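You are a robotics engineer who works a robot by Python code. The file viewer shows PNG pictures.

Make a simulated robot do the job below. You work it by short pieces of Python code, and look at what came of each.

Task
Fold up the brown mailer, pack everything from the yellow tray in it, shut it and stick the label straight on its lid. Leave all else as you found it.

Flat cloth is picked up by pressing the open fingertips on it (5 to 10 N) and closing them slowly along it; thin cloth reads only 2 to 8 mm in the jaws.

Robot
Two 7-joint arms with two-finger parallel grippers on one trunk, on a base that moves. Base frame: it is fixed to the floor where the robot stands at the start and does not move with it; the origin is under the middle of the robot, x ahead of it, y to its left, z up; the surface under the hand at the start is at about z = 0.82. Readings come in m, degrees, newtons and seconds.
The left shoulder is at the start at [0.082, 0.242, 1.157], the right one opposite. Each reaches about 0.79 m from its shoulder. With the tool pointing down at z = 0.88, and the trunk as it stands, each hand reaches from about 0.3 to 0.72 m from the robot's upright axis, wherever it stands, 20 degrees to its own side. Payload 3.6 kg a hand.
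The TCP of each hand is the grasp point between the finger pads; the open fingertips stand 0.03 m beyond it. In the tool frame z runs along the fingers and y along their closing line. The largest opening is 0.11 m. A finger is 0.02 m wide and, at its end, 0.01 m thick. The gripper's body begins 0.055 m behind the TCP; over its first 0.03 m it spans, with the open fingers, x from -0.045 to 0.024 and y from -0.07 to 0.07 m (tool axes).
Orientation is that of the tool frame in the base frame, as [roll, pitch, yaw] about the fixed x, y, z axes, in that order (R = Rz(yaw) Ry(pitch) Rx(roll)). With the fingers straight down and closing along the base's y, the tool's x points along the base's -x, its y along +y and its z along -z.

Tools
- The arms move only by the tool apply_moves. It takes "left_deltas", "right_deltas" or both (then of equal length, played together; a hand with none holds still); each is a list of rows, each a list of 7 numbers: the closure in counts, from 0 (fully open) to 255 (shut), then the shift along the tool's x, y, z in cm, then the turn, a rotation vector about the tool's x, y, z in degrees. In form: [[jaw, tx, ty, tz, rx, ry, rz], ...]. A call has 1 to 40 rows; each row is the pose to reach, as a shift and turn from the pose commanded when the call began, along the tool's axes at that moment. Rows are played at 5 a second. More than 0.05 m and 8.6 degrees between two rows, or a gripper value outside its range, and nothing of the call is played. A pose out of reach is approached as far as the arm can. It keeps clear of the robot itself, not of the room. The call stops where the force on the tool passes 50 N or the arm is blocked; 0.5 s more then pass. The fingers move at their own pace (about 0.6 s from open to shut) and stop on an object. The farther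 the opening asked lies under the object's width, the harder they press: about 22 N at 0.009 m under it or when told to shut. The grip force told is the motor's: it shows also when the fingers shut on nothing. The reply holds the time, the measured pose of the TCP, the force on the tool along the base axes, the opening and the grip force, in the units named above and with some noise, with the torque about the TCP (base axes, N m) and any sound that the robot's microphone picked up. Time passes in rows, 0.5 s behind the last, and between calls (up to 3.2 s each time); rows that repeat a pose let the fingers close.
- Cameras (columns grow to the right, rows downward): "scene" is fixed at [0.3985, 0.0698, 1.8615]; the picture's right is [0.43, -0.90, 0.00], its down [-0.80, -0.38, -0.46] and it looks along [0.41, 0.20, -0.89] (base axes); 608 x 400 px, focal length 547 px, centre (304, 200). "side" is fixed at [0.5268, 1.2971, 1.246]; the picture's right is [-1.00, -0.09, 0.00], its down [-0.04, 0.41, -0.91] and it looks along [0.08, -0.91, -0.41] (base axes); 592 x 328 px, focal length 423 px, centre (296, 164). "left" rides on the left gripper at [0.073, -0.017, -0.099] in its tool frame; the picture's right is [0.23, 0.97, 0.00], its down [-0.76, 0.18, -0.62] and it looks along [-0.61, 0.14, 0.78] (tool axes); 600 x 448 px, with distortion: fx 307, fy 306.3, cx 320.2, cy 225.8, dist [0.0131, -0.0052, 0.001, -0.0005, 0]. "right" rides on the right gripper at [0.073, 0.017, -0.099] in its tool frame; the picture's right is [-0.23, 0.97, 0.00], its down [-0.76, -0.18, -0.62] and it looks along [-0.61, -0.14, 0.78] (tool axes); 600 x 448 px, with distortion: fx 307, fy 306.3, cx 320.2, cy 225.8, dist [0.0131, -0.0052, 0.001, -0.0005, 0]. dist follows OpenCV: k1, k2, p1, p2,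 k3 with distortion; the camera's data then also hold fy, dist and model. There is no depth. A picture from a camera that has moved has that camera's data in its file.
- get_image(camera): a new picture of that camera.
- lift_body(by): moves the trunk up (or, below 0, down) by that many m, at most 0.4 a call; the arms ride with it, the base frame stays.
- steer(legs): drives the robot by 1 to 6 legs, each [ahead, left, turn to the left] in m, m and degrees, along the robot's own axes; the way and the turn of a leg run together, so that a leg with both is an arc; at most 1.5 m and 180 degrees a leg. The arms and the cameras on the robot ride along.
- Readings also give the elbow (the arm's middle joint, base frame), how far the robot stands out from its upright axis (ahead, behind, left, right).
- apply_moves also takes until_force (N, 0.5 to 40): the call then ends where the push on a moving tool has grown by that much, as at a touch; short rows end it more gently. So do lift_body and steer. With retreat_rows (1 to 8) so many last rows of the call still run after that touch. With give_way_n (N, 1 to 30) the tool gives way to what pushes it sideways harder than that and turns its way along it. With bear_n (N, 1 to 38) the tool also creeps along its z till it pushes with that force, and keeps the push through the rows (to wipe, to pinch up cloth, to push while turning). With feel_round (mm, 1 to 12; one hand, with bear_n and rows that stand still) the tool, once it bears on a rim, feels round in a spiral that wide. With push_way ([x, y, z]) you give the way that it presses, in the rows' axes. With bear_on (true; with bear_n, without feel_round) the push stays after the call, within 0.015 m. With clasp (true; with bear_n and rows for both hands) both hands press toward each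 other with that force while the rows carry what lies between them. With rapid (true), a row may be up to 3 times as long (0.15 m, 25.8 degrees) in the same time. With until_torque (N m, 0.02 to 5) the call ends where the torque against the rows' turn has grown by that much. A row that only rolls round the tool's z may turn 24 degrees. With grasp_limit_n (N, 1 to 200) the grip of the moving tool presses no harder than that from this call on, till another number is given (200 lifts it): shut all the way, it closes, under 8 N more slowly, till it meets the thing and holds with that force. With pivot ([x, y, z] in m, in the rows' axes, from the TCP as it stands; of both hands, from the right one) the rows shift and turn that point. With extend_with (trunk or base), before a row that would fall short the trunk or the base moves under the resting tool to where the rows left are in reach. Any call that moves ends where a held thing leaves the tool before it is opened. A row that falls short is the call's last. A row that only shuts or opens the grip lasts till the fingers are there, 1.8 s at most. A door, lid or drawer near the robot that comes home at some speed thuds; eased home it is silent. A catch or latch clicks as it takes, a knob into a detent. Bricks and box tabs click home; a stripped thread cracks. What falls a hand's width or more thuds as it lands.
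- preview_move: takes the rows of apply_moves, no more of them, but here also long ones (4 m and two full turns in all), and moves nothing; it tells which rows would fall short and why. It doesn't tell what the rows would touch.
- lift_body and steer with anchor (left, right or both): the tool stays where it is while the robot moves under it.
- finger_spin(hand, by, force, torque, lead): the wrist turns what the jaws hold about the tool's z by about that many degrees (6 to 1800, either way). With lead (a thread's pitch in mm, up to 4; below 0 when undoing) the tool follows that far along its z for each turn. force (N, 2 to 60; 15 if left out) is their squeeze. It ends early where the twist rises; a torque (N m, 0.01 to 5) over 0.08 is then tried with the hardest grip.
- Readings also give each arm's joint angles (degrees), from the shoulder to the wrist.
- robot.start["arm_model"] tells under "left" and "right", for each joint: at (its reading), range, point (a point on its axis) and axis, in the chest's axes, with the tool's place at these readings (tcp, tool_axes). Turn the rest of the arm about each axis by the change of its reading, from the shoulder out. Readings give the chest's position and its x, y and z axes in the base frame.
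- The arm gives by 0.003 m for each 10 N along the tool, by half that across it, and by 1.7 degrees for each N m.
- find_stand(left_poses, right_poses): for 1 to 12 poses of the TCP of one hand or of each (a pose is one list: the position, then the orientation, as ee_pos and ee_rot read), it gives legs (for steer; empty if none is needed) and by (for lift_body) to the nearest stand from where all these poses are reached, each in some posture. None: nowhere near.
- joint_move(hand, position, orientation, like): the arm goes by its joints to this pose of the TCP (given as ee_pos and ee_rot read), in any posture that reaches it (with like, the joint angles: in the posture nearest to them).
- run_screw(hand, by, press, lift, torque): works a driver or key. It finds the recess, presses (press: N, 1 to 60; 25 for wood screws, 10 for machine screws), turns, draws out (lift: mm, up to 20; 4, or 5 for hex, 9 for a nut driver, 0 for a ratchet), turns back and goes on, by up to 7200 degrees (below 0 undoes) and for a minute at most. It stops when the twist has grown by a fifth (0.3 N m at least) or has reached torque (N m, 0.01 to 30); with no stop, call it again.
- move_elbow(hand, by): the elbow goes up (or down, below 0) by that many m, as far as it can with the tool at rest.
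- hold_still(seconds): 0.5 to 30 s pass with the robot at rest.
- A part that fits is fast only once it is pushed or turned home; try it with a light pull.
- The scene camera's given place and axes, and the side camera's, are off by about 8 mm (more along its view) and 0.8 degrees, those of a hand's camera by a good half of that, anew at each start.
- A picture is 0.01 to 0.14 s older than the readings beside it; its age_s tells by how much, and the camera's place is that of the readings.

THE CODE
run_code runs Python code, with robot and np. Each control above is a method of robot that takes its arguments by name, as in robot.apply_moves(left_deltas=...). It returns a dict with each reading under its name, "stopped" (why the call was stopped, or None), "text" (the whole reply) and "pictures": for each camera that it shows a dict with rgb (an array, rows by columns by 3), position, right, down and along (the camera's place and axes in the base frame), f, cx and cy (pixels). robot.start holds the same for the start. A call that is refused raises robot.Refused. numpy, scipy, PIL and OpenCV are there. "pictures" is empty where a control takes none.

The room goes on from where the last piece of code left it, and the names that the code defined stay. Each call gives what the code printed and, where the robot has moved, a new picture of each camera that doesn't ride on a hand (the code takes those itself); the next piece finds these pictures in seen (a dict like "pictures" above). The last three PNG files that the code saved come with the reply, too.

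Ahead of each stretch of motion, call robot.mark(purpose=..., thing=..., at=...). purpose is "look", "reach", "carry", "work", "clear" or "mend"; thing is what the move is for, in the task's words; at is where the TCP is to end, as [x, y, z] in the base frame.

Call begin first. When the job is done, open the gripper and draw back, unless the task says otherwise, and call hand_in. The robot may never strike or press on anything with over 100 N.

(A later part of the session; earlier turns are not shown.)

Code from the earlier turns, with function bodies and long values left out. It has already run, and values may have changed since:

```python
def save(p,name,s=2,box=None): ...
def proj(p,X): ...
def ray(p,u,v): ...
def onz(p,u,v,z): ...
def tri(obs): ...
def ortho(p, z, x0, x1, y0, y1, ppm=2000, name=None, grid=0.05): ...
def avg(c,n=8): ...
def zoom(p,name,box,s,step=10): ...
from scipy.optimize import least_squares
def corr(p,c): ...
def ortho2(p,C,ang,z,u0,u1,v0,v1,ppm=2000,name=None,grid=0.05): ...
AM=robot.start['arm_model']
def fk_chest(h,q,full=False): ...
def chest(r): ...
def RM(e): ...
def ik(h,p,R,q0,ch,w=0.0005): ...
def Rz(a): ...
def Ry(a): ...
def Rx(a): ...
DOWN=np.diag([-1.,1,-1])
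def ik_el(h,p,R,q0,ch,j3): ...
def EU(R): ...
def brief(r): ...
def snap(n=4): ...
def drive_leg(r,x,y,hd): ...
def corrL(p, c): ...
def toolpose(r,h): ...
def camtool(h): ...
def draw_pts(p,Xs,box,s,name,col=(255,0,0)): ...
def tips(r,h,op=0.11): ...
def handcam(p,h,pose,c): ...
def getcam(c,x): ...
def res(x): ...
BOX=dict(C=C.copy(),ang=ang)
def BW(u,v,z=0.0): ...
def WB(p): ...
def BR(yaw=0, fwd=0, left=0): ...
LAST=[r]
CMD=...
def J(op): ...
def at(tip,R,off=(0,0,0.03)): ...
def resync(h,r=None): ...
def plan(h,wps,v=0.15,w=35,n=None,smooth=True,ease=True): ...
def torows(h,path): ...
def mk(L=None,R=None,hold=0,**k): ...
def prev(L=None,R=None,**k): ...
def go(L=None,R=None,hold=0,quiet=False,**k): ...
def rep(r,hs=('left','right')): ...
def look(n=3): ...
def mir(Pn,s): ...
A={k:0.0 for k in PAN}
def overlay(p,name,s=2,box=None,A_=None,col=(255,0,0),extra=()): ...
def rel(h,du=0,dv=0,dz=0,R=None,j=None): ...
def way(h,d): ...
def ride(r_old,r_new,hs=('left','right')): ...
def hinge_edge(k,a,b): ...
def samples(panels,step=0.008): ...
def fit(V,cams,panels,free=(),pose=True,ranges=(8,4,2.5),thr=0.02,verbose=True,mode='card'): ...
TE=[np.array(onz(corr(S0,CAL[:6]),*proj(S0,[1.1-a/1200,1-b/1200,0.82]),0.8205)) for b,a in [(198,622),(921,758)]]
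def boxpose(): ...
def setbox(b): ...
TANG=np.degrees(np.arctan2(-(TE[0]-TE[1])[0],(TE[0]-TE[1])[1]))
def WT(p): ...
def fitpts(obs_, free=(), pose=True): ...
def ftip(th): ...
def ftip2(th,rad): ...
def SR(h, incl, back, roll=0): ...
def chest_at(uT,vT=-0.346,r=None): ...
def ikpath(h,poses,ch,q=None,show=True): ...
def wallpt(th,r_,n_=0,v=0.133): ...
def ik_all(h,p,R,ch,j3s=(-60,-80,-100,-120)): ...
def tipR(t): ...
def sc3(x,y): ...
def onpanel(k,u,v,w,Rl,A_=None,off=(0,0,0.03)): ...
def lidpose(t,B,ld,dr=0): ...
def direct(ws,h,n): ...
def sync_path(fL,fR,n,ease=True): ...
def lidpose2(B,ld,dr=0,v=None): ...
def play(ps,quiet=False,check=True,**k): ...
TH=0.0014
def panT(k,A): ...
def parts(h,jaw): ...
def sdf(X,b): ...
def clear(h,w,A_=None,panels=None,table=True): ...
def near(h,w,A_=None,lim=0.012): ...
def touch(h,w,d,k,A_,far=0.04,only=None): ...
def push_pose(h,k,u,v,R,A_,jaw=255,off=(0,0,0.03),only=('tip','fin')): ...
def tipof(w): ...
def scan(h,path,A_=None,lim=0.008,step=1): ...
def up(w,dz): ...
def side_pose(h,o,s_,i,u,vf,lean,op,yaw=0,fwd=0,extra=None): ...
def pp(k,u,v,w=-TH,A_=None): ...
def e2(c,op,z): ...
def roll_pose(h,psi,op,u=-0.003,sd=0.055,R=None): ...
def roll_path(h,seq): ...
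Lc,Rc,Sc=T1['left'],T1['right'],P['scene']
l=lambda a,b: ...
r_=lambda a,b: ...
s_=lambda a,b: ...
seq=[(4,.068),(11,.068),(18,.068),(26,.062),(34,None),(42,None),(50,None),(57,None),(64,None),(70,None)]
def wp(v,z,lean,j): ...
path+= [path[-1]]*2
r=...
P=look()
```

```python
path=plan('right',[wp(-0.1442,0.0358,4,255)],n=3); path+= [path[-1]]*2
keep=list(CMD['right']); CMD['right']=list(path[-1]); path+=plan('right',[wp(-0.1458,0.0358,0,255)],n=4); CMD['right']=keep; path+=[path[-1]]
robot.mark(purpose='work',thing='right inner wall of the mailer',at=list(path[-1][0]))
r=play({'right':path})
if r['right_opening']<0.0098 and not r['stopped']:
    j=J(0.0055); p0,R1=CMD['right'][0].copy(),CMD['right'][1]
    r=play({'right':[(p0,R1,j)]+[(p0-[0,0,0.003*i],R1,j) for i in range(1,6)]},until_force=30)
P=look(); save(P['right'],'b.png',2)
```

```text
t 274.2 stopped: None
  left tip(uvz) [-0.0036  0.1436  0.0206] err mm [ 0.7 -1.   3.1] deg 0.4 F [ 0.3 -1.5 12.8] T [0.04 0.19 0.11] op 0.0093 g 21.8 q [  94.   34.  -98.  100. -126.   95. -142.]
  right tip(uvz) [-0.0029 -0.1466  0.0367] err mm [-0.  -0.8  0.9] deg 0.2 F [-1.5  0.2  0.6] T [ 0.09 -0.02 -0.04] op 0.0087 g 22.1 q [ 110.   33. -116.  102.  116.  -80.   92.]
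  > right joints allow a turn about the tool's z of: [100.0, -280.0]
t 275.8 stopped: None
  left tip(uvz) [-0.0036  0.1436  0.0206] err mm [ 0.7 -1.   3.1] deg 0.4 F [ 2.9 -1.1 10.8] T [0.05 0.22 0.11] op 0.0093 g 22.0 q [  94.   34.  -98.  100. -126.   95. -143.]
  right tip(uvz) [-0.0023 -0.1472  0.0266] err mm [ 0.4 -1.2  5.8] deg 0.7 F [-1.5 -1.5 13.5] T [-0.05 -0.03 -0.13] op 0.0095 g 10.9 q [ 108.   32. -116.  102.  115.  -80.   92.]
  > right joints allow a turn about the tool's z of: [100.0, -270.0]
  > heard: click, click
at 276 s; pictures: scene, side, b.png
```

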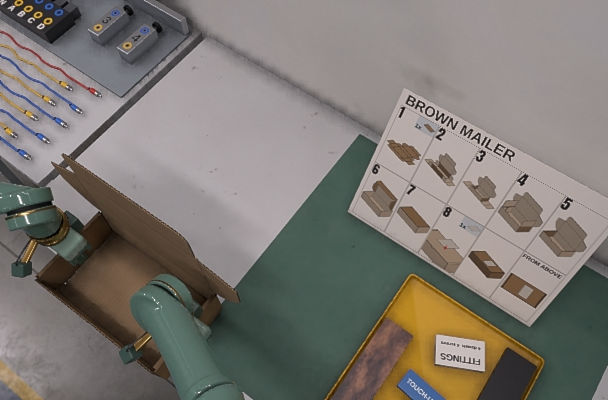

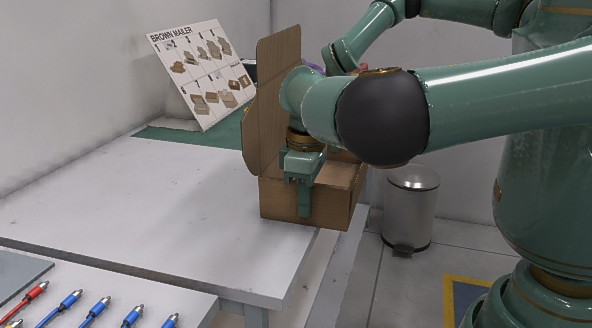

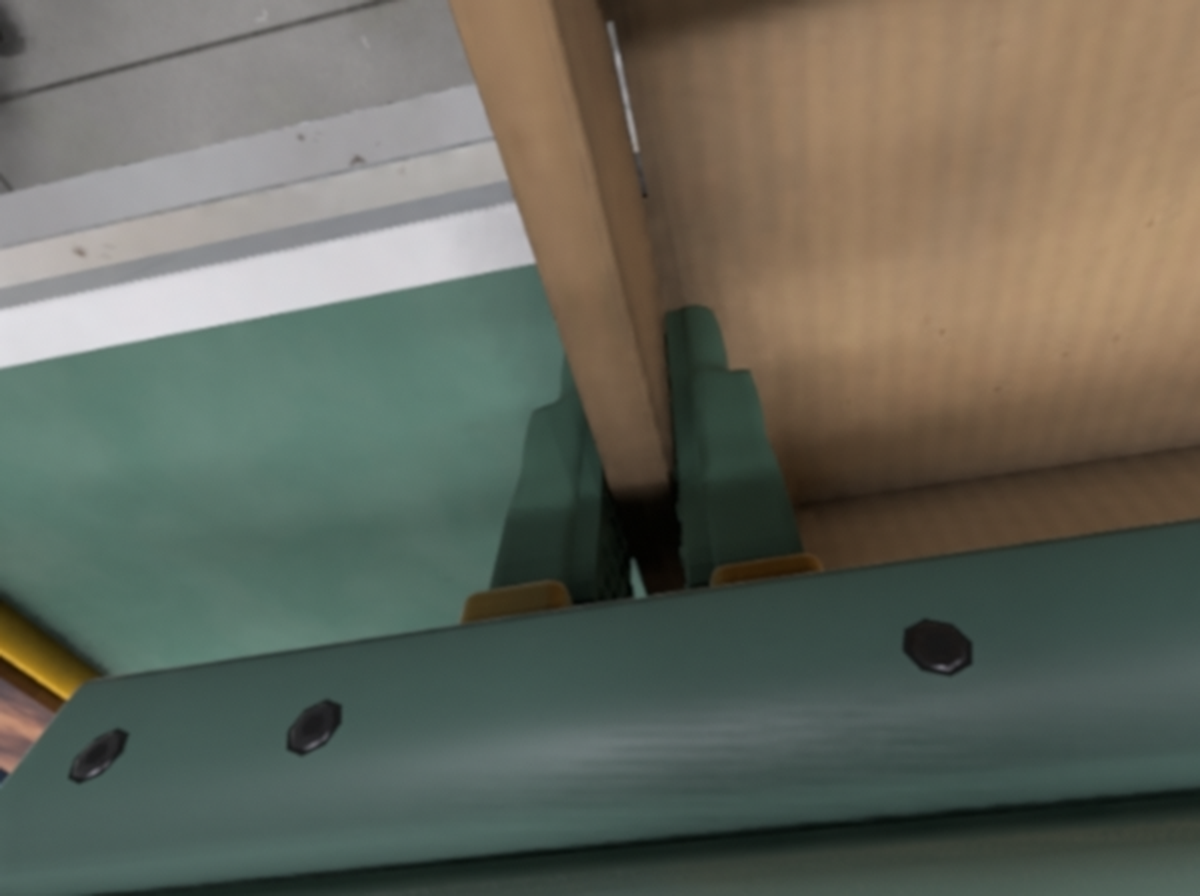

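```python
print(AM['left']['range'],AM['right']['range'])
print(LAST[0]['text'])
print('box T',WT(BW(0,0)),'chest T',WT(LAST[0]['chest position']))
```

```text
[[-66.0, 170.0], [-23.0, 147.0], [-147.0, 147.0], [2.0, 144.0], [-164.0, 164.0], [-164.0, 164.0], [-172.0, 172.0]] [[-66.0, 170.0], [-23.0, 147.0], [-147.0, 147.0], [2.0, 144.0], [-164.0, 164.0], [-164.0, 164.0], [-172.0, 172.0]]
time: 275.8
left_ee_pos: [0.5698, 0.6409, 0.8737]
left_ee_rot: [-179.9, 0.3, 168.9]
left_wrist_force: [2.7, -1.6, 10.8]
left_ft_torque: [0.09, 0.21, 0.11]
left_opening: 0.0093
left_gripper_force: 22.0
left_joint angles: [93.7, 33.5, -97.7, 100.0, -126.3, 95.4, -142.6]
left_elbow: [0.4776, 0.9105, 1.12]
right_ee_pos: [0.5174, 0.355, 0.8797]
right_ee_rot: [-179.6, 0.6, 169.4]
right_wrist_force: [-1.8, -1.2, 13.5]
right_ft_torque: [-0.05, -0.02, -0.13]
right_opening: 0.0095
right_gripper_force: 10.9
right_joint angles: [108.4, 32.0, -116.2, 101.9, 114.7, -79.9, 91.6]
right_elbow: [0.3535, 0.1482, 1.1778]
right joints allow a turn about the tool's z of: [100.0, -270.0]
trunk travel left (down, up): [-0.272, 0.491]
robot x, y, heading: [0.0617, 0.5867, -9.7]
stands out: [0.549, 0.295, 0.455, 0.458]
chest position: [0.1224, 0.5756, 1.1563]
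chest axes: [[0.9705, -0.1657, -0.1753], [0.1684, 0.9857, 0.0003], [0.1728, -0.0298, 0.9845]]
heard: click, click
box T [ 0.02879712 -0.33789327  0.0026    ] chest T [-0.40259288 -0.34774814  0.3358    ]
at 276 s; pictures: none, as the robot has not moved
```

```python
def TW(u,v,z=0.0): return np.r_[TE[0][:2],0.8205]+Rz(TANG)@np.array([u,v,z])
BOXNOW=dict(BOX)
def flap_pose(h,lam,dl,s_=0.108,d=0.052,a=0,j=255,flip=False,A_=None):
    s=1 if h=='left' else -1; k='dL' if s>0 else 'dR'
    A_={**(A_ or A),'lid':lam,k:dl}
    z=np.array([-np.cos(np.radians(a)),-s*np.sin(np.radians(a)),0]); x=np.array([-np.sin(np.radians(a)),s*np.cos(np.radians(a)),0])*(-1 if flip else 1)
    Rl=np.array([x,np.cross(z,x),z]).T
    p,R=onpanel(k,0.165+s_,s*(0.138+d),-TH,Rl,A_)
    return (p,R,j)
def tuck_pose(h,lam,tau,dt=0.045,vin=0.112,j=255,flip=False,A_=None):
    s=1 if h=='left' else -1; A_={**(A_ or A),'lid':lam,'tuck':tau}
    z=np.array([0,-s,0.]); x=np.array([1. if flip else -1.,0,0]); Rl=np.array([x,np.cross(z,x),z]).T
    p,R=onpanel('tuck',0.324+dt,s*vin,-TH,Rl,A_); return (p,R,j)
def stand(uT,vT,hd=0,dz=0):
    r=LAST[0]; cp,cR=chest(r); h0=np.degrees(np.arctan2(cR[1,1]*0+(-cR[0,1]),cR[1,1])); D=Rz(TANG+hd-h0)
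    return TW(uT,vT)*[1,1,0]+Rz(TANG+hd)@[0.062,0,0]+[0,0,cp[2]+dz],D@cR
BOX['C']=TW(0.18,-0.52)*[1,1,0]; BOX['ang']=TANG
ch=stand(-0.40,-0.53)
for h in ['left','right']:
    print(h,'flap 0'); ik_all(h,*flap_pose(h,0,0)[:2],ch,j3s=(-60,-100))
    print(h,'flap 95'); ik_all(h,*flap_pose(h,0,95)[:2],ch,j3s=(-60,-100))
    print(h,'flap 95 lid 55'); ik_all(h,*flap_pose(h,55,93)[:2],ch,j3s=(-60,-100))
    print(h,'tuck 0'); ik_all(h,*tuck_pose(h,55,0)[:2],ch,j3s=(-60,-100))
    print(h,'tuck 100'); ik_all(h,*tuck_pose(h,68,100)[:2],ch,j3s=(-60,-100))
BOX.update(BOXNOW)
```

```text
left flap 0
    [ 100.    9.  -60.   31.  114. -135.  -21.] OK el [-0.19  0.26  0.35]
    [ 100.    9.  -60.   31. -166.  135.   59.] - el [-0.19  0.26  0.35]
    [ 110.   11. -100.   31. -117.  117.   71.] OK el [-0.19  0.26  0.38]
    [ 110.   11. -100.   31.  142. -117.  -31.] OK el [-0.19  0.26  0.38]
left flap 95
    [  95.   15.  -60.   60. -168.  146.  166.] - el [-0.19  0.29  0.31]
    [  95.   15.  -60.   60.  129. -146.  104.] OK el [-0.19  0.29  0.31]
    [ 113.   18. -100.   60. -112.  112. -171.] OK el [-0.2  0.3  0.4]
    [ 113.   18. -100.   60.  141. -112.   83.] OK el [-0.2  0.3  0.4]
left flap 95 lid 55
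    [  54.   37.  -60.  128.  152.  110. -147.] OK el [-0.3   0.4   0.15]
    [  54.   37.  -60.  128.   44. -110.  105.] OK el [-0.3   0.4   0.15]
    [  90.   42. -100.  128.  168.  100. -112.] - el [-0.25  0.42  0.28]
    [  90.   42. -100.  128.   50. -100.  130.] OK el [-0.25  0.42  0.28]
left tuck 0
    [  61.   55.  -60.   95.  177.  -65. -128.] - el [-0.33  0.47  0.22]
    [ 61.  55. -60.  95. -38.  65.  17.] OK el [-0.33  0.47  0.22]
    [  90.   58. -100.   95. -157.  -62. -150.] OK el [-0.31  0.48  0.29]
    [  90.   58. -100.   95.  -10.   62.   -4.] OK el [-0.31  0.48  0.29]
left tuck 100
    [  53.   47.  -60.   81.  -43.   73. -111.] OK el [-0.33  0.44  0.17]
    [ 53.  47. -60.  81. 178. -73. 110.] - el [-0.33  0.44  0.17]
    [  78.   50. -100.   81.  -12.   70. -130.] OK el [-0.29  0.45  0.24]
    [  78.   50. -100.   81. -153.  -70.   89.] OK el [-0.29  0.45  0.24]
right flap 0
    [ 101.    6.  -60.   29.  113. -134.  -21.] OK el [-0.19 -0.26  0.35]
    [ 101.    6.  -60.   29. -166.  134.   60.] - el [-0.19 -0.26  0.35]
    [ 110.    8. -100.   29. -117.  117.   72.] OK el [-0.19 -0.27  0.38]
    [ 110.    8. -100.   29.  142. -117.  -30.] OK el [-0.19 -0.27  0.38]
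right flap 95
    [  95.   12.  -60.   58. -169.  146.  168.] - el [-0.19 -0.29  0.32]
    [  95.   12.  -60.   58.  128. -146.  104.] OK el [-0.19 -0.29  0.32]
    [ 113.   15. -100.   58. -112.  112. -170.] OK el [-0.2 -0.3  0.4]
    [ 113.   15. -100.   58.  142. -112.   84.] OK el [-0.2 -0.3  0.4]
right flap 95 lid 55
    [  54.   32.  -60.  126.  148.  114. -149.] OK el [-0.3  -0.4   0.14]
    [  54.   32.  -60.  126.   43. -114.  106.] OK el [-0.3  -0.4   0.14]
    [  90.   38. -100.  126.  167.  104. -113.] - el [-0.24 -0.42  0.28]
    [  90.   38. -100.  126.   52. -104.  132.] OK el [-0.24 -0.42  0.28]
right tuck 0
    [  61.   53.  -60.   96.  174.  -61. -127.] - el [-0.33 -0.49  0.21]
    [ 61.  53. -60.  97. -39.  61.  19.] OK el [-0.33 -0.49  0.21]
    [  90.   56. -100.   96. -157.  -59. -151.] OK el [-0.3  -0.49  0.29]
    [  90.   56. -100.   97.   -8.   59.   -3.] OK el [-0.3  -0.49  0.29]
right tuck 100
    [  53.   45.  -60.   82.  -43.   70. -108.] OK el [-0.33 -0.46  0.17]
    [ 53.  45. -60.  82. 175. -70. 110.] - el [-0.33 -0.46  0.17]
    [  78.   48. -100.   82.  -10.   67. -129.] OK el [-0.29 -0.47  0.24]
    [  78.   48. -100.   82. -154.  -67.   87.] OK el [-0.29 -0.47  0.24]
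at 276 s; pictures: none, as the robot has not moved
```

```python
def TR(yaw=0,fwd=0,left=0): return Rz(TANG)@Rx(left)@Ry(-fwd)@Rz(yaw)@DOWN
BOX['C']=TW(0.17,-0.53)*[1,1,0]; BOX['ang']=TANG
for st in [(-0.40,-0.54),(-0.39,-0.56)]:
    ch=stand(*st); print(st)
    for h,v in [('left',0.145),('right',-0.145)]:
        ikpath(h,[(at(BW(0,v,0.025),BR()),BR())],ch)
    G=[('wood',0.155,-0.785,0),('wax',0.20,-0.896,83),('wax',0.20,-0.896,-97),('fit',0.304,-0.903,-62),('fit',0.304,-0.903,118),('blk',0.25,-1.0,0)]
    for n,u,v,y in G:
        print(n,y,end=' '); ikpath('right',[(at(TW(u,v,0.005),TR(y)),TR(y))],ch,q=np.array([105,25,-105,80,130,-95,92-y]))
    for y in (90,-90):
        print('box',y,end=' '); ikpath('right',[(at(BW(0.015,0,0.005),BR(y)),BR(y))],ch,q=np.array([105,25,-105,80,130,-95,min(92-y,165)]))
BOX.update(BOXNOW)
```

```text
(-0.4, -0.54)
[  95.   27.  -97.   78. -122.   95. -157.] 0.0 el [-0.2   0.35  0.3 ]
[ 103.   22. -111.   76.  122.  -84.   77.] 0.0 el [-0.19 -0.34  0.33]
wood 0 [  97.   39. -105.   84.  115.  -87.   70.] 0.0 el [-0.23 -0.43  0.31]
wax 83 [  95.   42. -102.   63.  119.  -88.  -36.] 0.0 el [-0.24 -0.44  0.3 ]
wax -97 [  96.   42. -105.   63.  120.  -87.  143.] 0.0 el [-0.24 -0.44  0.3 ]
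fit -62 [ 90.  16. -87.  11. 113. -89.  83.] 3.0 el [-0.19 -0.31  0.28]
fit 118 [ 90.  16. -87.  11. 113. -89. -97.] 3.0 el [-0.19 -0.31  0.28]
blk 0 [ 89.  26. -86.  11. 116. -93.  13.] 1.16 el [-0.2  -0.36  0.27]
box 90 [  95.   -4. -105.   47.  123.  -90.  -12.] 0.0 el [-0.18 -0.2   0.29]
box -90 [  96.   -5. -107.   47.  124.  -89.  168.] 0.0 el [-0.18 -0.2   0.3 ]
(-0.39, -0.56)
[  95.   31.  -97.   82. -122.   95. -157.] 0.0 el [-0.2   0.35  0.3 ]
[ 103.   20. -112.   78.  122.  -84.   80.] 0.0 el [-0.18 -0.35  0.34]
wood 0 [  97.   38. -105.   87.  114.  -86.   74.] 0.0 el [-0.22 -0.44  0.31]
wax 83 [  95.   43. -103.   69.  118.  -88.  -31.] 0.0 el [-0.23 -0.46  0.3 ]
wax -97 [  96.   42. -105.   69.  119.  -86.  148.] 0.0 el [-0.23 -0.46  0.31]
fit -62 [ 90.  15. -87.  11. 114. -91.  86.] 2.03 el [-0.17 -0.32  0.28]
fit 118 [ 90.  15. -87.  11. 114. -91. -94.] 2.03 el [-0.17 -0.32  0.28]
blk 0 [  90.   26. -100.   14.  130.  -93.   16.] 0.0 el [-0.19 -0.38  0.28]
box 90 [  95.   -7. -105.   47.  123.  -90.  -10.] 0.0 el [-0.17 -0.21  0.29]
box -90 [  95.   -7. -107.   47.  124.  -89.  170.] 0.0 el [-0.17 -0.21  0.3 ]
at 276 s; pictures: none, as the robot has not moved
```

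```python
print(robot.start['text'] if 'text' in robot.start else robot.start.keys())
BOX['C']=TW(0.17,-0.54)*[1,1,0]; BOX['ang']=TANG
def P6(w): return [*map(float,w[0]),*map(float,EU(w[1]))]
G=[('wood',0.155,-0.785,0),('wax',0.20,-0.896,83),('fit',0.304,-0.903,118),('blk',0.25,-1.0,0)]
RP=[P6((at(TW(u,v,0.005),TR(y)),TR(y))) for n,u,v,y in G]+[P6((at(BW(0.015,0,0.005),BR(90)),BR(90)))]
print(robot.find_stand(right_poses=RP))
for st in [(-0.385,-0.62,8),(-0.375,-0.60,6)]:
    ch=stand(*st); print(st)
    for h,v in [('left',0.145),('right',-0.145)]:
        ikpath(h,[(at(BW(0,v,0.025),BR()),BR())],ch)
    for n,u,v,y in G:
        print(n,y,end=' '); ikpath('right',[(at(TW(u,v,z),TR(y)),TR(y)) for z in (0.005,0.10)],ch,q=np.array([105,25,-105,80,130,-95,92-y]))
    print('box',end=' '); ikpath('right',[(at(BW(0.015,0,z),BR(90)),BR(90)) for z in (0.005,0.11)],ch,q=np.array([105,25,-105,80,130,-95,0]))
    for h in ['left','right']:
        print(h); ikpath(h,[flap_pose(h,*x) for x in [(0,0),(0,45),(0,95),(28,93),(55,93)]],ch,q=np.array([110,10,-100,40,142,-117,-30]))
    print('tuck'); ikpath('right',[tuck_pose('right',*x) for x in [(55,0),(55,50),(68,100)]],ch,q=np.array([90,56,-100,97,-8,59,-3]))
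BOX.update(BOXNOW)
```

```text
time: 0.0
left_ee_pos: [0.2271, 0.6767, 1.0473]
left_ee_rot: [-180.0, -0.1, -180.0]
left_wrist_force: [-0.4, 0.0, -0.5]
left_ft_torque: [0.01, 0.02, -0.01]
left_opening: 0.1102
left_gripper_force: 0.1
left_joint angles: [102.7, 29.1, 76.6, 90.0, 42.0, 127.7, 14.9]
left_elbow: [0.3393, 0.4179, 1.1773]
right_ee_pos: [0.4104, 0.0221, 0.9682]
right_ee_rot: [-180.0, -0.1, 180.0]
right_wrist_force: [0.7, -0.2, -1.1]
right_ft_torque: [0.01, -0.03, 0.04]
right_opening: 0.1101
right_gripper_force: 0.1
right_joint angles: [114.4, 8.2, -104.8, 102.5, -104.5, 89.1, -115.3]
right_elbow: [0.3848, -0.2566, 1.2279]
trunk travel left (down, up): [-0.273, 0.49]
robot x, y, heading: [0.0015, -0.0001, 0.1]
stands out: [0.47, 0.27, 0.747, 0.317]
chest position: [0.0634, -0.0004, 1.1602]
chest axes: [[0.9849, 0.0, -0.1731], [0.0, 1.0, -0.0002], [0.1731, 0.0002, 0.9849]]
{'stopped': None, 'text': 'legs: [[0.15, -0.225, 0.0]]\nby: -0.1', 'legs': [[0.15, -0.225, 0.0]], 'by': -0.1, 'pictures': {}}
(-0.385, -0.62, 8)
[  98.   24. -103.   73. -115.   91. -165.] 0.0 el [-0.23  0.31  0.31]
[ 106.   26. -114.   86.  120.  -81.   89.] 0.0 el [-0.14 -0.38  0.35]
wood 0 [  98.   44. -107.   96.  111.  -85.   86.] 0.0 el [-0.17 -0.47  0.31]
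[ 111.   46. -107.  100.  125.  -96.   90.] 0.0 el [-0.18 -0.48  0.36]
wax 83 [  97.   53. -106.   84.  115.  -86.  -19.] 0.0 el [-0.2  -0.51  0.31]
[ 109.   55. -105.   88.  126.  -99.  -13.] 0.0 el [-0.21 -0.52  0.35]
fit 118 [  93.   31. -101.   37.  125.  -91.  -77.] 0.0 el [-0.15 -0.4   0.29]
[ 102.   34.  -99.   44.  129. -104.  -68.] 0.0 el [-0.15 -0.42  0.34]
blk 0 [  94.   51. -102.   58.  121.  -88.   40.] 0.0 el [-0.2 -0.5  0.3]
[ 105.   54. -102.   63.  128. -102.   48.] 0.0 el [-0.2  -0.51  0.34]
box [  96.   -1. -106.   54.  122.  -89.   -1.] 0.0 el [-0.14 -0.23  0.3 ]
[ 107.    2. -103.   59.  133.  -99.    5.] 0.0 el [-0.14 -0.25  0.36]
left
[ 109.    3.  -99.   18.  141. -119.  -42.] 0.0 el [-0.2   0.2   0.37]
[ 117.   16. -112.   52.  148. -107.   13.] 0.0 el [-0.22  0.27  0.41]
[ 124.   12. -125.   59.  156.  -97.   63.] 0.0 el [-0.23  0.25  0.44]
[ 126.   33. -119.  109.   99.  -69.   93.] 0.0 el [-0.28  0.35  0.44]
[ 105.   42. -117.  129.   43.  -83.  129.] 0.0 el [-0.29  0.39  0.34]
right
[ 115.   24. -104.   61.  142. -111.  -11.] 0.0 el [-0.14 -0.37  0.4 ]
[ 124.   25. -116.   73.  146. -100.   35.] 0.0 el [-0.15 -0.38  0.44]
[ 131.   16. -128.   74.  155.  -89.   81.] 0.0 el [-0.16 -0.34  0.47]
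[ 133.   26. -125.  115.  101.  -73.  120.] 0.0 el [-0.17 -0.39  0.47]
[ 119.   20. -131.  131.   66. -104.  170.] 0.0 el [-0.14 -0.35  0.41]
tuck
[ 86.  64. -98. 113.   1.  40.  -4.] 0.0 el [-0.25 -0.55  0.29]
[ 70.  63. -85. 111.  -8.  41. -52.] 0.0 el [-0.26 -0.55  0.25]
[  53.   56.  -71.   99.  -23.   49. -114.] 0.0 el [-0.27 -0.53  0.19]
(-0.375, -0.6, 6)
[  96.   27.  -99.   80. -120.   94. -161.] 0.0 el [-0.21  0.33  0.3 ]
[ 106.   27. -114.   88.  119.  -81.   89.] 0.0 el [-0.14 -0.38  0.35]
wood 0 [  98.   45. -107.   97.  111.  -85.   84.] 0.0 el [-0.18 -0.47  0.31]
[ 111.   46. -106.  101.  124.  -96.   88.] 0.0 el [-0.19 -0.47  0.36]
wax 83 [  97.   53. -105.   84.  115.  -86.  -21.] 0.0 el [-0.21 -0.5   0.31]
[ 109.   55. -105.   88.  126.  -99.  -15.] 0.0 el [-0.21 -0.51  0.35]
fit 118 [  93.   30. -101.   37.  125.  -91.  -79.] 0.0 el [-0.15 -0.4   0.29]
[ 103.   34. -100.   44.  130. -103.  -70.] 0.0 el [-0.15 -0.41  0.34]
blk 0 [  94.   50. -102.   57.  122.  -88.   38.] 0.0 el [-0.2  -0.49  0.3 ]
[ 105.   53. -102.   61.  128. -102.   46.] 0.0 el [-0.21 -0.5   0.34]
box [  97.    1. -107.   59.  121.  -88.   -0.] 0.0 el [-0.13 -0.24  0.3 ]
[ 106.    3. -101.   64.  131. -100.    6.] 0.0 el [-0.13 -0.25  0.36]
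left
[ 111.   14. -100.   41.  141. -116.  -31.] 0.0 el [-0.19  0.27  0.39]
[ 119.   20. -112.   61.  146. -105.   19.] 0.0 el [-0.21  0.3   0.42]
[ 127.   15. -125.   66.  154.  -94.   67.] 0.0 el [-0.21  0.27  0.45]
[ 128.   34. -120.  113.   98.  -70.   99.] 0.0 el [-0.26  0.37  0.44]
[ 107.   40. -120.  132.   46.  -89.  136.] 0.0 el [-0.26  0.4   0.35]
right
[ 115.   24. -104.   63.  142. -111.  -11.] 0.0 el [-0.14 -0.36  0.4 ]
[ 124.   26. -116.   76.  146.  -99.   35.] 0.0 el [-0.16 -0.37  0.44]
[ 132.   17. -128.   77.  154.  -88.   80.] 0.0 el [-0.16 -0.33  0.47]
[ 135.   27. -126.  117.  100.  -71.  119.] 0.0 el [-0.18 -0.39  0.48]
[ 119.   21. -132.  133.   64. -104.  169.] 0.0 el [-0.14 -0.35  0.41]
tuck
[ 87.  65. -99. 113.  -1.  43.  -4.] 0.0 el [-0.26 -0.54  0.29]
[ 72.  64. -87. 111. -10.  44. -53.] 0.0 el [-0.27 -0.54  0.25]
[  55.   56.  -73.   99.  -23.   51. -115.] 0.0 el [-0.27 -0.52  0.2 ]
at 276 s; pictures: scene, side
```

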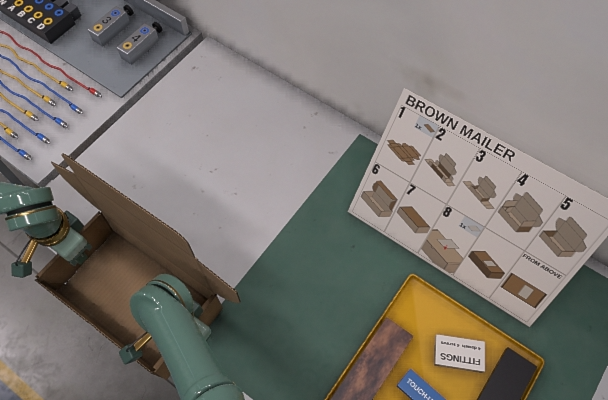

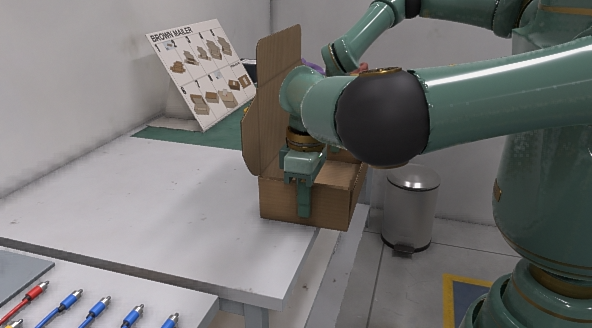

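```python
r=LAST[0]; x0,y0,h0=r['robot x, y, heading']
cp,cR=chest(r); ax_true=cp*[1,1,0]-Rz(h0)@[0.062,0,0]
print('axis true',ax_true,'odo',x0,y0,h0)
goal=TW(-0.358,-0.57)*[1,1,0]; hd=TANG
# box pose wanted, expressed with the robot where it stands now
Cb=ax_true+Rz(h0-hd)@(TW(0.203,-0.535)*[1,1,0]-goal); angb=TANG+(h0-hd)
D=Rz(angb-BOX['ang']); C0=BOX['C'].copy()
GR={h:toolpose(r,h) for h in ['left','right']}
def carry(h,k,dz):
    Dk=Rz(k*(angb-BOX['ang'])); p,R=GR[h]
    return (C0+k*(Cb-C0)+Dk@(p-C0)+[0,0,dz],Dk@R,255)
ks=[(0,-0.001),(0,0.001),(0.03,0.007),(0.15,0.012),(0.4,0.015),(0.68,0.015),(0.9,0.015),(1,0.015)]
ps={h:[carry(h,*k) for k in ks] for h in GR}
robot.mark(purpose='carry',thing='brown mailer',at=list(TW(0.203,-0.68,0.055)))
r=play(ps)
leg=drive_leg(r,x0+goal[0]-ax_true[0],y0+goal[1]-ax_true[1],hd); print(leg)
if not r['stopped']:
    r2=robot.steer(legs=[leg]); LAST[0]=r2
    rel_={h:(toolpose(r,h)[1].T@(CMD[h][0]-toolpose(r,h)[0]),toolpose(r,h)[1].T@CMD[h][1]) for h in GR}
    for h in GR:
        p,R=toolpose(r2,h); CMD[h][0]=p+R@rel_[h][0]; CMD[h][1]=R@rel_[h][1]
    pl,pr=toolpose(r2,'left')[0],toolpose(r2,'right')[0]; pl0,pr0=GR['left'][0],GR['right'][0]
    da=np.degrees(np.arctan2(*(pl-pr)[1::-1])-np.arctan2(*(pl0-pr0)[1::-1]))
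    BOX['C']=((pl+pr)/2+Rz(da)@(C0-(pl0+pr0)/2))*[1,1,0]; BOX['ang']+=da
    rep(r2); print(r2['text']); print(BOX,WT(BW(0,0)))
```

```text
axis true [0.06128638 0.58604634 0.        ] odo 0.0617 0.5867 -9.7
t 277.7 stopped: None
  left tip(uvz) [0.0628 0.1833 0.0341] err mm [ 1.7 -0.3 -1.5] deg 0.3 F [ 0.6 -2.9 -1.1] T [-0.07 -0.07  0.01] op 0.0093 g 22.1 q [  96.   33.  -98.   85. -121.   95. -157.]
  right tip(uvz) [ 0.0679 -0.107   0.0428] err mm [ 0.9 -0.   1.2] deg 0.4 F [ 0.3  2.2 -0.2] T [ 0.21  0.1  -0.17] op 0.0092 g 21.8 q [ 106.   21. -112.   81.  123.  -84.   82.]
  > left joints allow a turn about the tool's z of: [20.0, -350.0]
  > right joints allow a turn about the tool's z of: [110.0, -270.0]
[0.1030206158721436, -0.22195374640808035, -1.837125392582056]
t 279.9 stopped: None
  left tip(uvz) [-0.0035  0.1435  0.0343] err mm [ 1.7 -0.3 -1.5] deg 0.3 F [-0.  -2.5 -1.4] T [-0.08 -0.11  0.02] op 0.0093 g 21.6 q [  96.   33.  -98.   85. -121.   95. -157.]
  right tip(uvz) [-0.0023 -0.147   0.0417] err mm [ 0.9 -0.   1.2] deg 0.4 F [-0.   2.6 -0.2] T [ 0.22  0.09 -0.1 ] op 0.0092 g 22.4 q [ 106.   21. -112.   81.  122.  -84.   82.]
time: 279.9
left_ee_pos: [0.7029, 0.4124, 0.8874]
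left_ee_rot: [-179.8, 0.4, 167.7]
left_wrist_force: [-0.5, -2.5, -1.4]
left_ft_torque: [-0.1, -0.09, 0.02]
left_opening: 0.0093
left_gripper_force: 21.6
left_joint angles: [96.5, 32.6, -98.0, 84.9, -121.2, 94.9, -156.7]
left_elbow: [0.5512, 0.6523, 1.1311]
right_ee_pos: [0.6475, 0.1273, 0.8948]
right_ee_rot: [-179.7, 0.7, 168.3]
right_wrist_force: [0.5, 2.6, -0.2]
right_ft_torque: [0.23, 0.05, -0.1]
right_opening: 0.0092
right_gripper_force: 22.4
right_joint angles: [106.0, 20.9, -111.9, 80.9, 122.5, -84.4, 82.3]
right_elbow: [0.4322, -0.0508, 1.1718]
trunk travel left (down, up): [-0.269, 0.494]
robot x, y, heading: [0.1232, 0.3502, -11.4]
stands out: [0.611, 0.316, 0.457, 0.402]
chest position: [0.1849, 0.3366, 1.1562]
chest axes: [[0.9646, -0.196, -0.1767], [0.1989, 0.98, -0.001], [0.1733, -0.0342, 0.9843]]
{'C': array([0.67865565, 0.27083976, 0.        ]), 'ang': np.float64(-11.213722504042428)} [ 0.20337672 -0.53509808  0.0026    ]
at 280 s; pictures: scene, side
```

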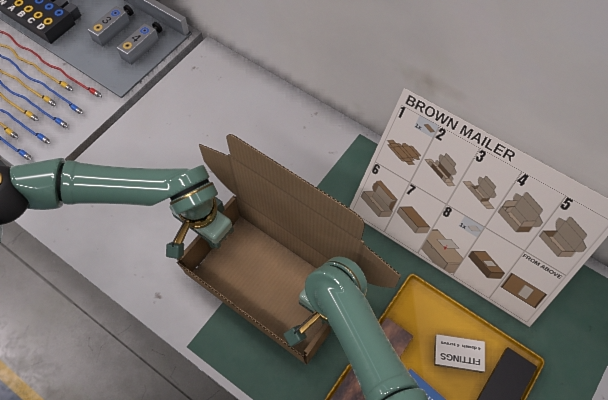

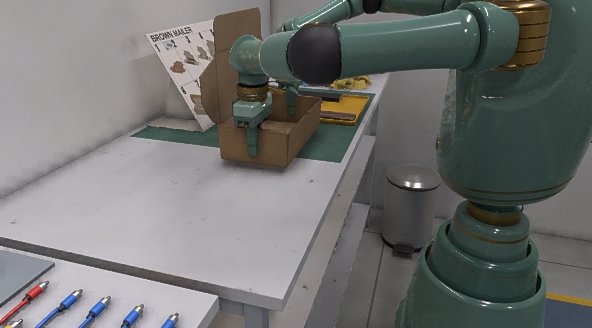

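```python
robot.mark(purpose='carry',thing='brown mailer',at=list(CMD['right'][0]-[0,0,0.0155]))
r=go(L=[rel('left',0,0,-0.0145)],R=[rel('right',0,0,-0.0155)],n=4)
robot.mark(purpose='clear',thing='brown mailer',at=list(CMD['right'][0]+[0,0,0.10]))
jl=J(0.03)
ps={h:[(CMD[h][0],CMD[h][1],J(0.02)),(CMD[h][0]+[0,0,0.002],CMD[h][1],jl)] for h in ['left','right']}
keep={h:list(CMD[h]) for h in ps}
for h in ps: CMD[h]=list(ps[h][-1])
Rw=TR(0)
wr=[rel('right',0,0,0.075),(at(TW(0.15,-0.785,0.135),Rw),Rw,J(0.07))]
wl=[rel('left',0,0,0.085),(at(BW(-0.03,0.24,0.17),BR(0)),BR(0),J(0.03))]
p2=mk(wl,wr)
for h in ps: ps[h]+=p2[h]; CMD[h]=keep[h]
for h in ps: scan(h,ps[h],lim=0.006)
r=play(ps)
P=look(); fit(P,['scene','side'],['F','B','lid','tuck','dL','dR','oR','oL'],free=('F','B'),pose=True)
overlay(P['scene'],'a.png',3,(150,110,450,400)); save(P['right'],'b.png',2); PW=P
```

```text
t 281.1 stopped: None
  left tip(uvz) [-0.0031  0.1438  0.0215] err mm [ 2.2 -0.1  0.2] deg 0.2 F [1.4 2.3 2.7] T [0.06 0.36 0.02] op 0.0093 g 22.3 q [  95.   32.  -98.   84. -122.   94. -156.]
  right tip(uvz) [-0.0026 -0.1472  0.0279] err mm [ 0.6 -0.2  2.9] deg 0.3 F [-1.  -2.8  5.3] T [-0.08  0.23  0.  ] op 0.0092 g 22.3 q [ 104.   20. -112.   80.  121.  -83.   82.]
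  > left joints allow a turn about the tool's z of: [20.0, -350.0]
  > right joints allow a turn about the tool's z of: [110.0, -270.0]
  row 0 [-0.005  0.144  0.021] tip+/oL:4 fin+/oL:4 fin+/sL:4 fin-/sL:6 fin-/iL:6 tip-/iL:6
  row 0 [-0.003 -0.147  0.025] tip+/iR:2 fin+/iR:3 fin+/sR:3
t 284.2 stopped: None
  left tip(uvz) [-0.0281  0.2392  0.1693] err mm [ 1.9 -0.6 -0.7] deg 0.5 F [0.2 0.2 0.6] T [-0.02  0.02  0.  ] op 0.0301 g 0.0 q [ 115.   48. -100.   94. -115.  109. -171.]
  right tip(uvz) [-0.0539 -0.2507  0.1328] err mm [ 0.8 -1.3  0.4] deg 0.6 F [-0.3  0.5  0.7] T [ 0.   -0.01  0.01] op 0.0703 g 0.1 q [ 119.   43. -111.  102.  130.  -94.   84.]
  > left joints allow a turn about the tool's z of: [0.0, -360.0]
  > right joints allow a turn about the tool's z of: [110.0, -300.0]
fit [0.6793 0.268 ] -11.72 {'F': np.float64(79.1), 'B': np.float64(89.2)} n 249 inl 193
at 284 s; pictures: scene, side, a.png, b.png
```

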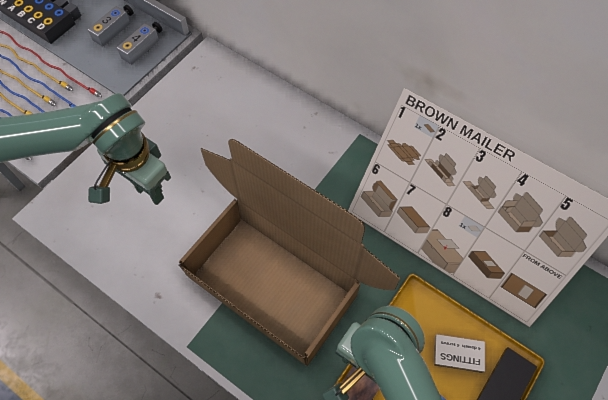

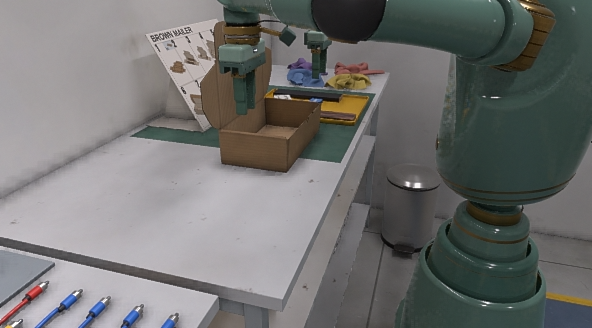

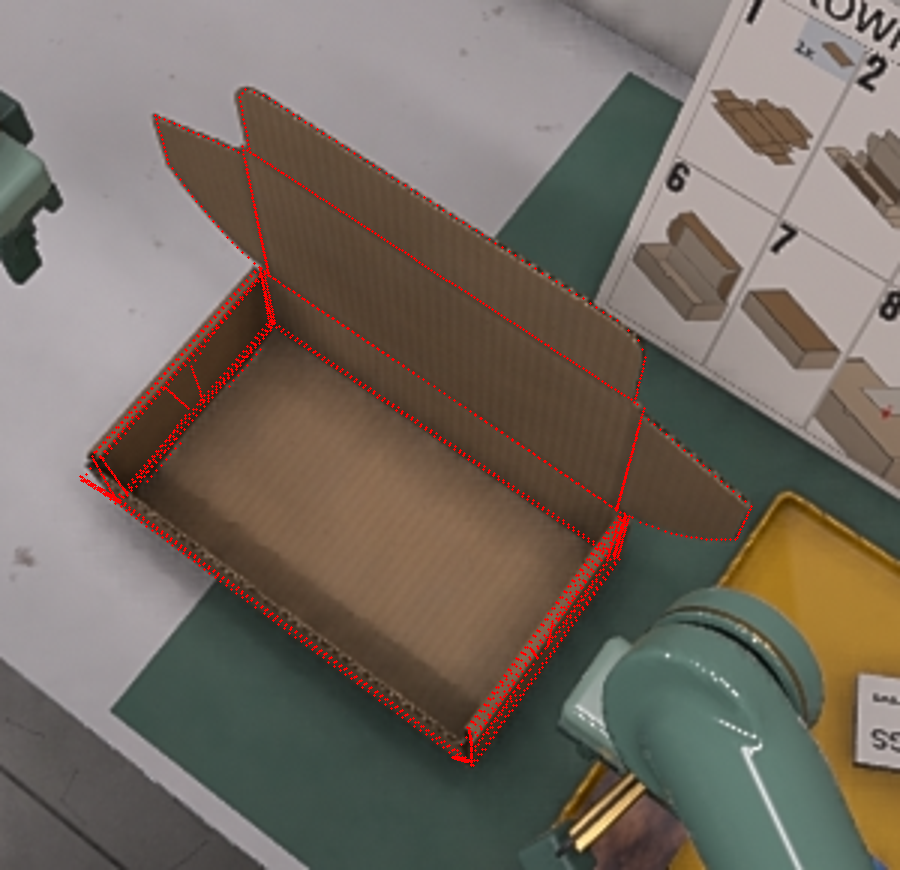

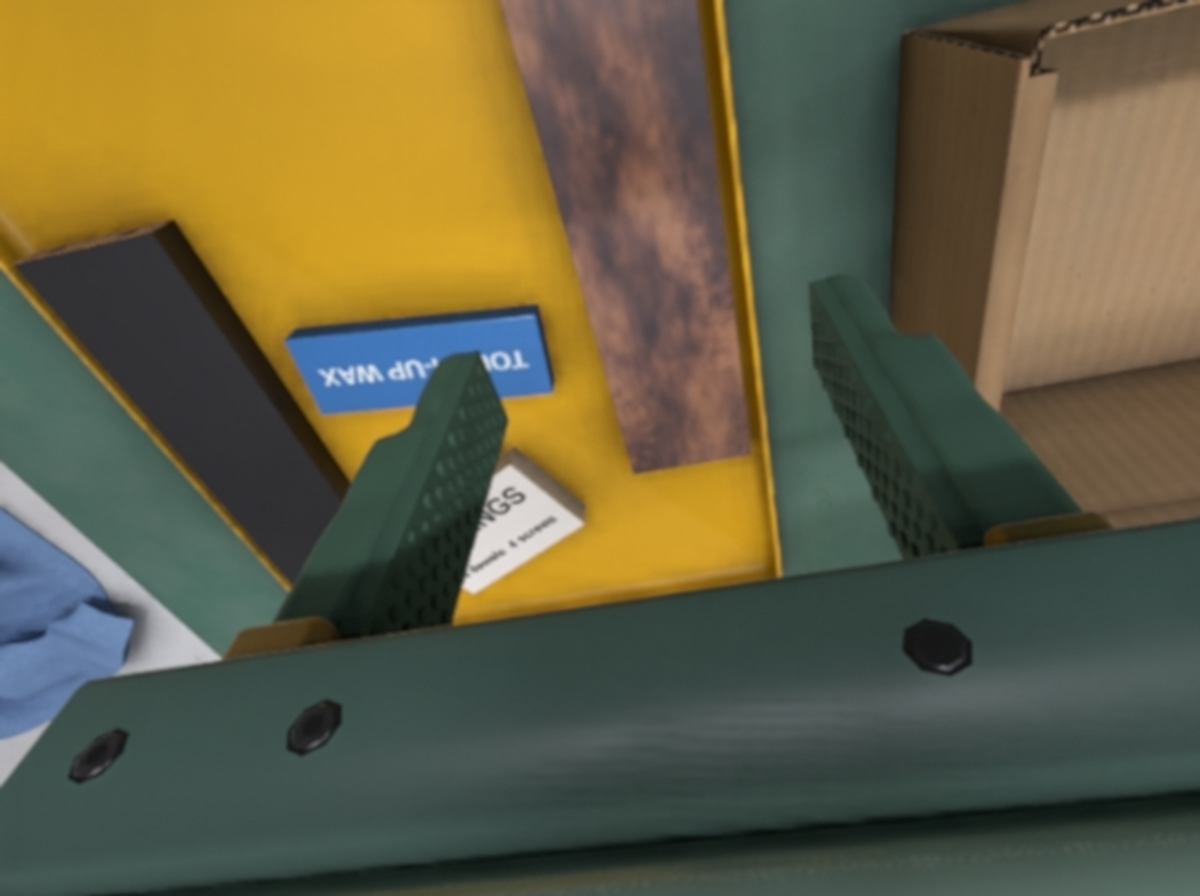

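```python
A['F']=86
Wc=PW['right']; w_=lambda a,b:(Wc,a/2,b/2)
def fititem(name,obs,x0):
    # obs: (su,sv,top?, cam,px,py); x: u,v,ang,Lu,Lv,ztop
    def corner(x,su,sv,top): return TW(*(np.array([x[0],x[1],0])+Rz(x[2]*100)@[su*x[3]/2,sv*x[4]/2,0])[:2],x[5] if top else 0.003)
    def f(x): return np.concatenate([proj(c,corner(x,su,sv,t))-[a,b] for su,sv,t,(c,a,b) in obs]+[(x-x0)*20])
    x0=np.array(x0,float); x0[2]/=100
    o=least_squares(f,x0,x_scale=0.001); x=o.x.copy(); x[2]*=100
    print(name,np.round(x,4),np.round(o.fun[:2*len(obs)],1)); return x
IT={}
IT['blk']=fititem('blk',[(-1,1,1,w_(160,229)),(-1,-1,1,w_(18,266)),(-1,1,1,r_(462,227)),(-1,-1,1,r_(433,68)),(-1,1,1,l(569,595)),(1,1,1,s_(832,390)),(1,-1,1,s_(948,466))],[0.25,-1.0,0,0.25,0.06,0.017])
IT['wood']=fititem('wood',[(1,-1,1,w_(634,473)),(1,1,1,w_(750,454)),(-1,1,1,l(561,281)),(-1,-1,1,l(521,379)),(-1,-1,1,r_(659,487)),(1,-1,1,r_(250,497)),(1,1,1,s_(347,272)),(1,-1,1,s_(451,346))],[0.155,-0.785,0,0.24,0.06,0.018])
IT['wax']=fititem('wax',[(-1,1,1,w_(539,313)),(1,1,1,w_(553,391)),(1,-1,1,w_(324,414)),(-1,-1,1,w_(286,341)),(-1,1,1,l(747,497)),(1,1,1,l(794,520)),(-1,-1,1,l(651,594)),(-1,-1,1,r_(360,267)),(1,-1,1,r_(272,263)),(1,1,1,s_(443,476)),(-1,1,1,s_(390,540))],[0.2,-0.896,-7,0.04,0.11,0.012])
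IT['fit']=fititem('fit',[(-1,1,1,w_(509,463)),(1,1,1,w_(584,524)),(-1,1,1,l(808,571)),(1,1,1,l(893,570)),(-1,1,1,r_(236,407)),(1,1,1,r_(167,447)),(-1,-1,1,r_(66,261)),(-1,1,1,s_(540,456)),(1,1,1,s_(545,338)),(-1,-1,1,s_(739,487)),(1,-1,1,s_(741,366))],[0.304,-0.903,28,0.055,0.09,0.018])
for nm,px in [('bottom blk',(175,222)),('bottom wax',(538,306)),('bottom fit',(515,450))]:
    print(nm,[np.round(WT(onz(Wc,px[0]/2,px[1]/2,0.8205+z)),4) for z in (0,0.004)])
ortho2(Wc,TW(0,0),TANG,0.8205+0.017,0.04,0.40,-1.06,-0.70,2500,'a.png')
ortho2(Rc,TW(0,0),TANG,0.8205+0.016,0.0,0.40,-1.08,-0.70,2500,'b.png')
zoom(Wc,'c.png',(330,0,400,130),8)
```

```text
blk [ 0.243  -0.9984 -0.8565  0.2443  0.0603  0.0166] [-1.2 -0.1  0.5 -2.2 -0.9  0.8 -1.5 -0.3  0.6 -0.6 -0.4 -0.5  0.3  0.4]
wood [ 0.1568 -0.785  -1.2375  0.2424  0.058   0.0204] [ 0.8 -1.8  0.6 -1.9 -0.2  0.8 -0.8  0.1 -0.7  2.3 -3.2 -1.5  0.1  0.3  0.1  0.2]
wax [ 0.2002 -0.8955 -7.3262  0.0385  0.1097  0.0137] [-0.6 -0.   0.6 -1.  -0.2 -2.1  0.2 -2.2 -0.1  0.3  0.4  0.7 -0.4  0.4 -2.2  1.6 -1.8 -0.8 -0.1 -0.3 -0.  -0.4]
fit [ 0.303  -0.9036 27.056   0.0555  0.0897  0.0188] [ 0.2 -1.6  0.9 -1.9  0.4  0.9 -0.2  0.3 -0.8  0.3 -1.4  0.1 -0.4  0.3  0.3  0.6  0.3  0.2 -0.1  0.5 -0.5  0.5]
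bottom blk [array([ 0.1231, -0.9711,  0.    ]), array([ 0.1224, -0.9681,  0.004 ])]
bottom wax [array([ 0.1908, -0.8411,  0.    ]), array([ 0.1891, -0.84  ,  0.004 ])]
bottom fit [array([ 0.266 , -0.8792,  0.    ]), array([ 0.2632, -0.8775,  0.004 ])]
at 284 s; pictures: a.png, b.png, c.png
```

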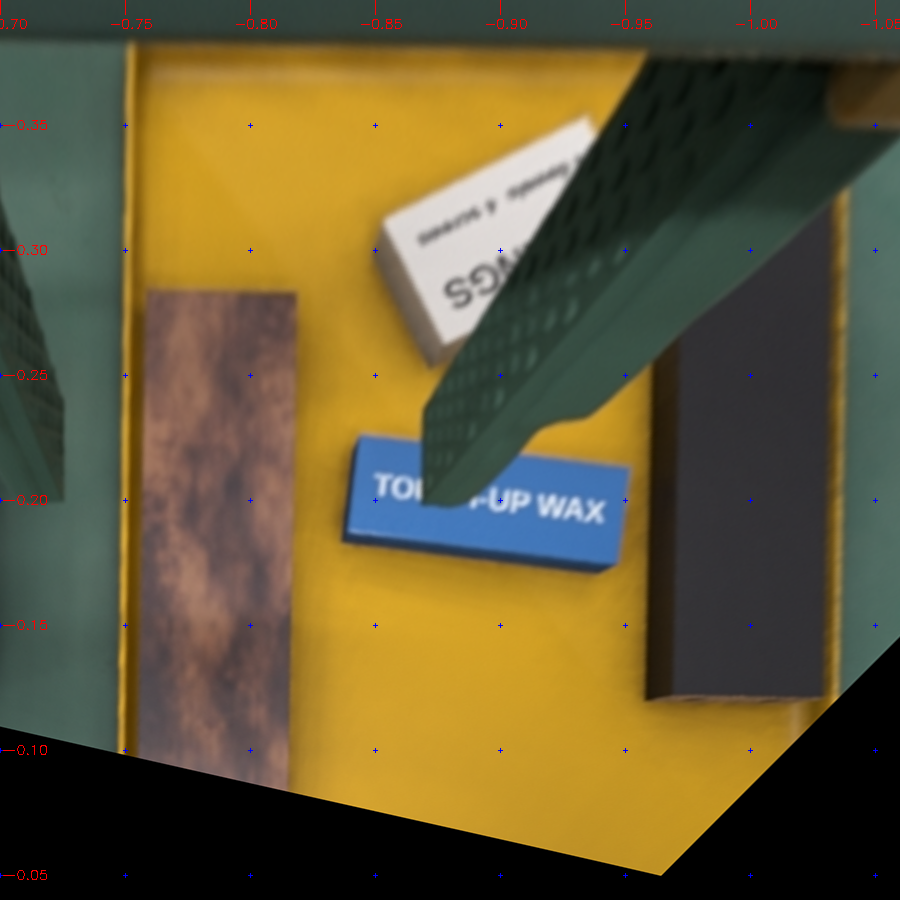

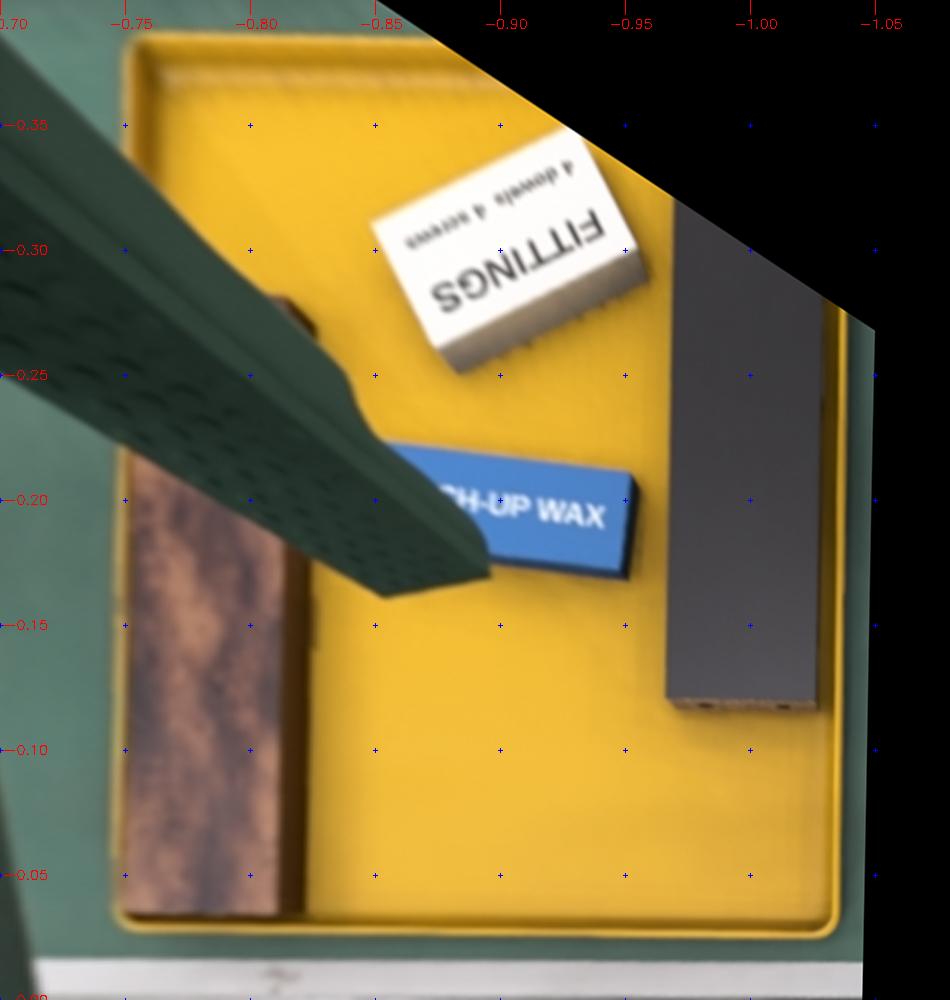

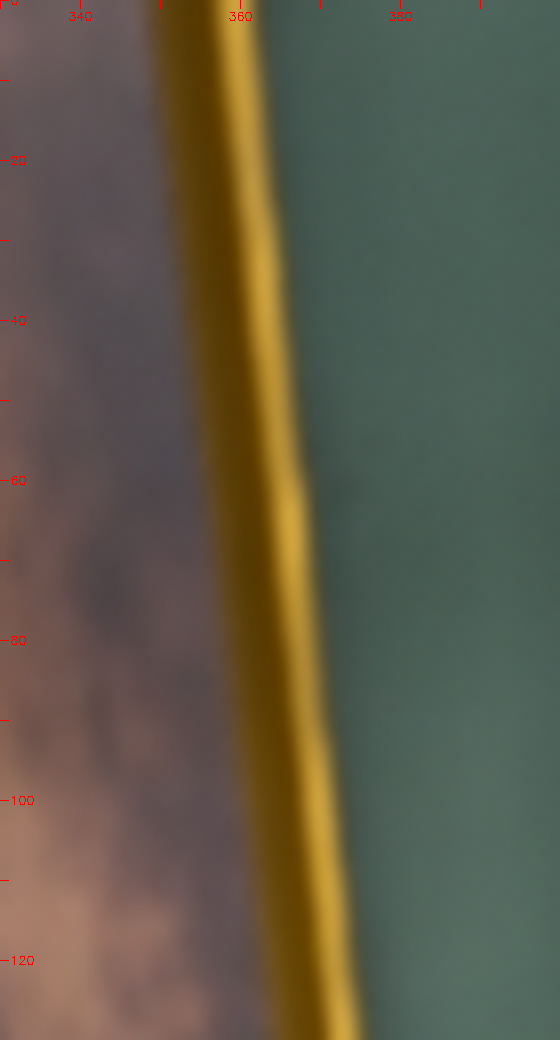

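```python
Rg=TR(-0.9)
wr=[(at(TW(0.21,-0.91,0.10),Rg),Rg,J(0.082)),(at(TW(0.243,-0.987,0.036),Rg),Rg,J(0.089))]
robot.mark(purpose='reach',thing='black board in the yellow tray',at=list(at(TW(0.243,-0.987,0.012),Rg)))
r=go(R=wr)
def tipT(r,h='right'): p,R=toolpose(r,h); return np.round(WT(p+R@[0,0,0.03]),4)
print(tipT(r)); PB=look(5); save(PB['right'],'b.png',2); print(WT(PB['right']['position']))
ortho2(PB['right'],TW(0,0),TANG,0.8205+0.019,0.10,0.30,-1.08,-0.92,5000,'a.png',grid=0.01*2)
```

```text
t 287.1 stopped: None
  left tip(uvz) [-0.0314  0.2413  0.1694] err mm [ 1.9 -1.  -0.6] deg 0.4 F [-0.1  0.5  1. ] T [-0.04  0.05 -0.03] op 0.0301 g 0.0 q [ 115.   48. -101.   93. -115.  109. -171.]
  right tip(uvz) [ 0.0395 -0.4499  0.0318] err mm [-0.3 -0.9 -1.6] deg 0.3 F [-0.7  0.7  0.6] T [-0.02  0.01  0.  ] op 0.0884 g 0.0 q [  99.   46. -106.   58.  125.  -90.   39.]
  > right joints allow a turn about the tool's z of: [140.0, -220.0]
[ 0.2427 -0.9878  0.0344]
[ 0.17575437 -0.9750085   0.15538454]
at 287 s; pictures: scene, side, b.png, a.png
```

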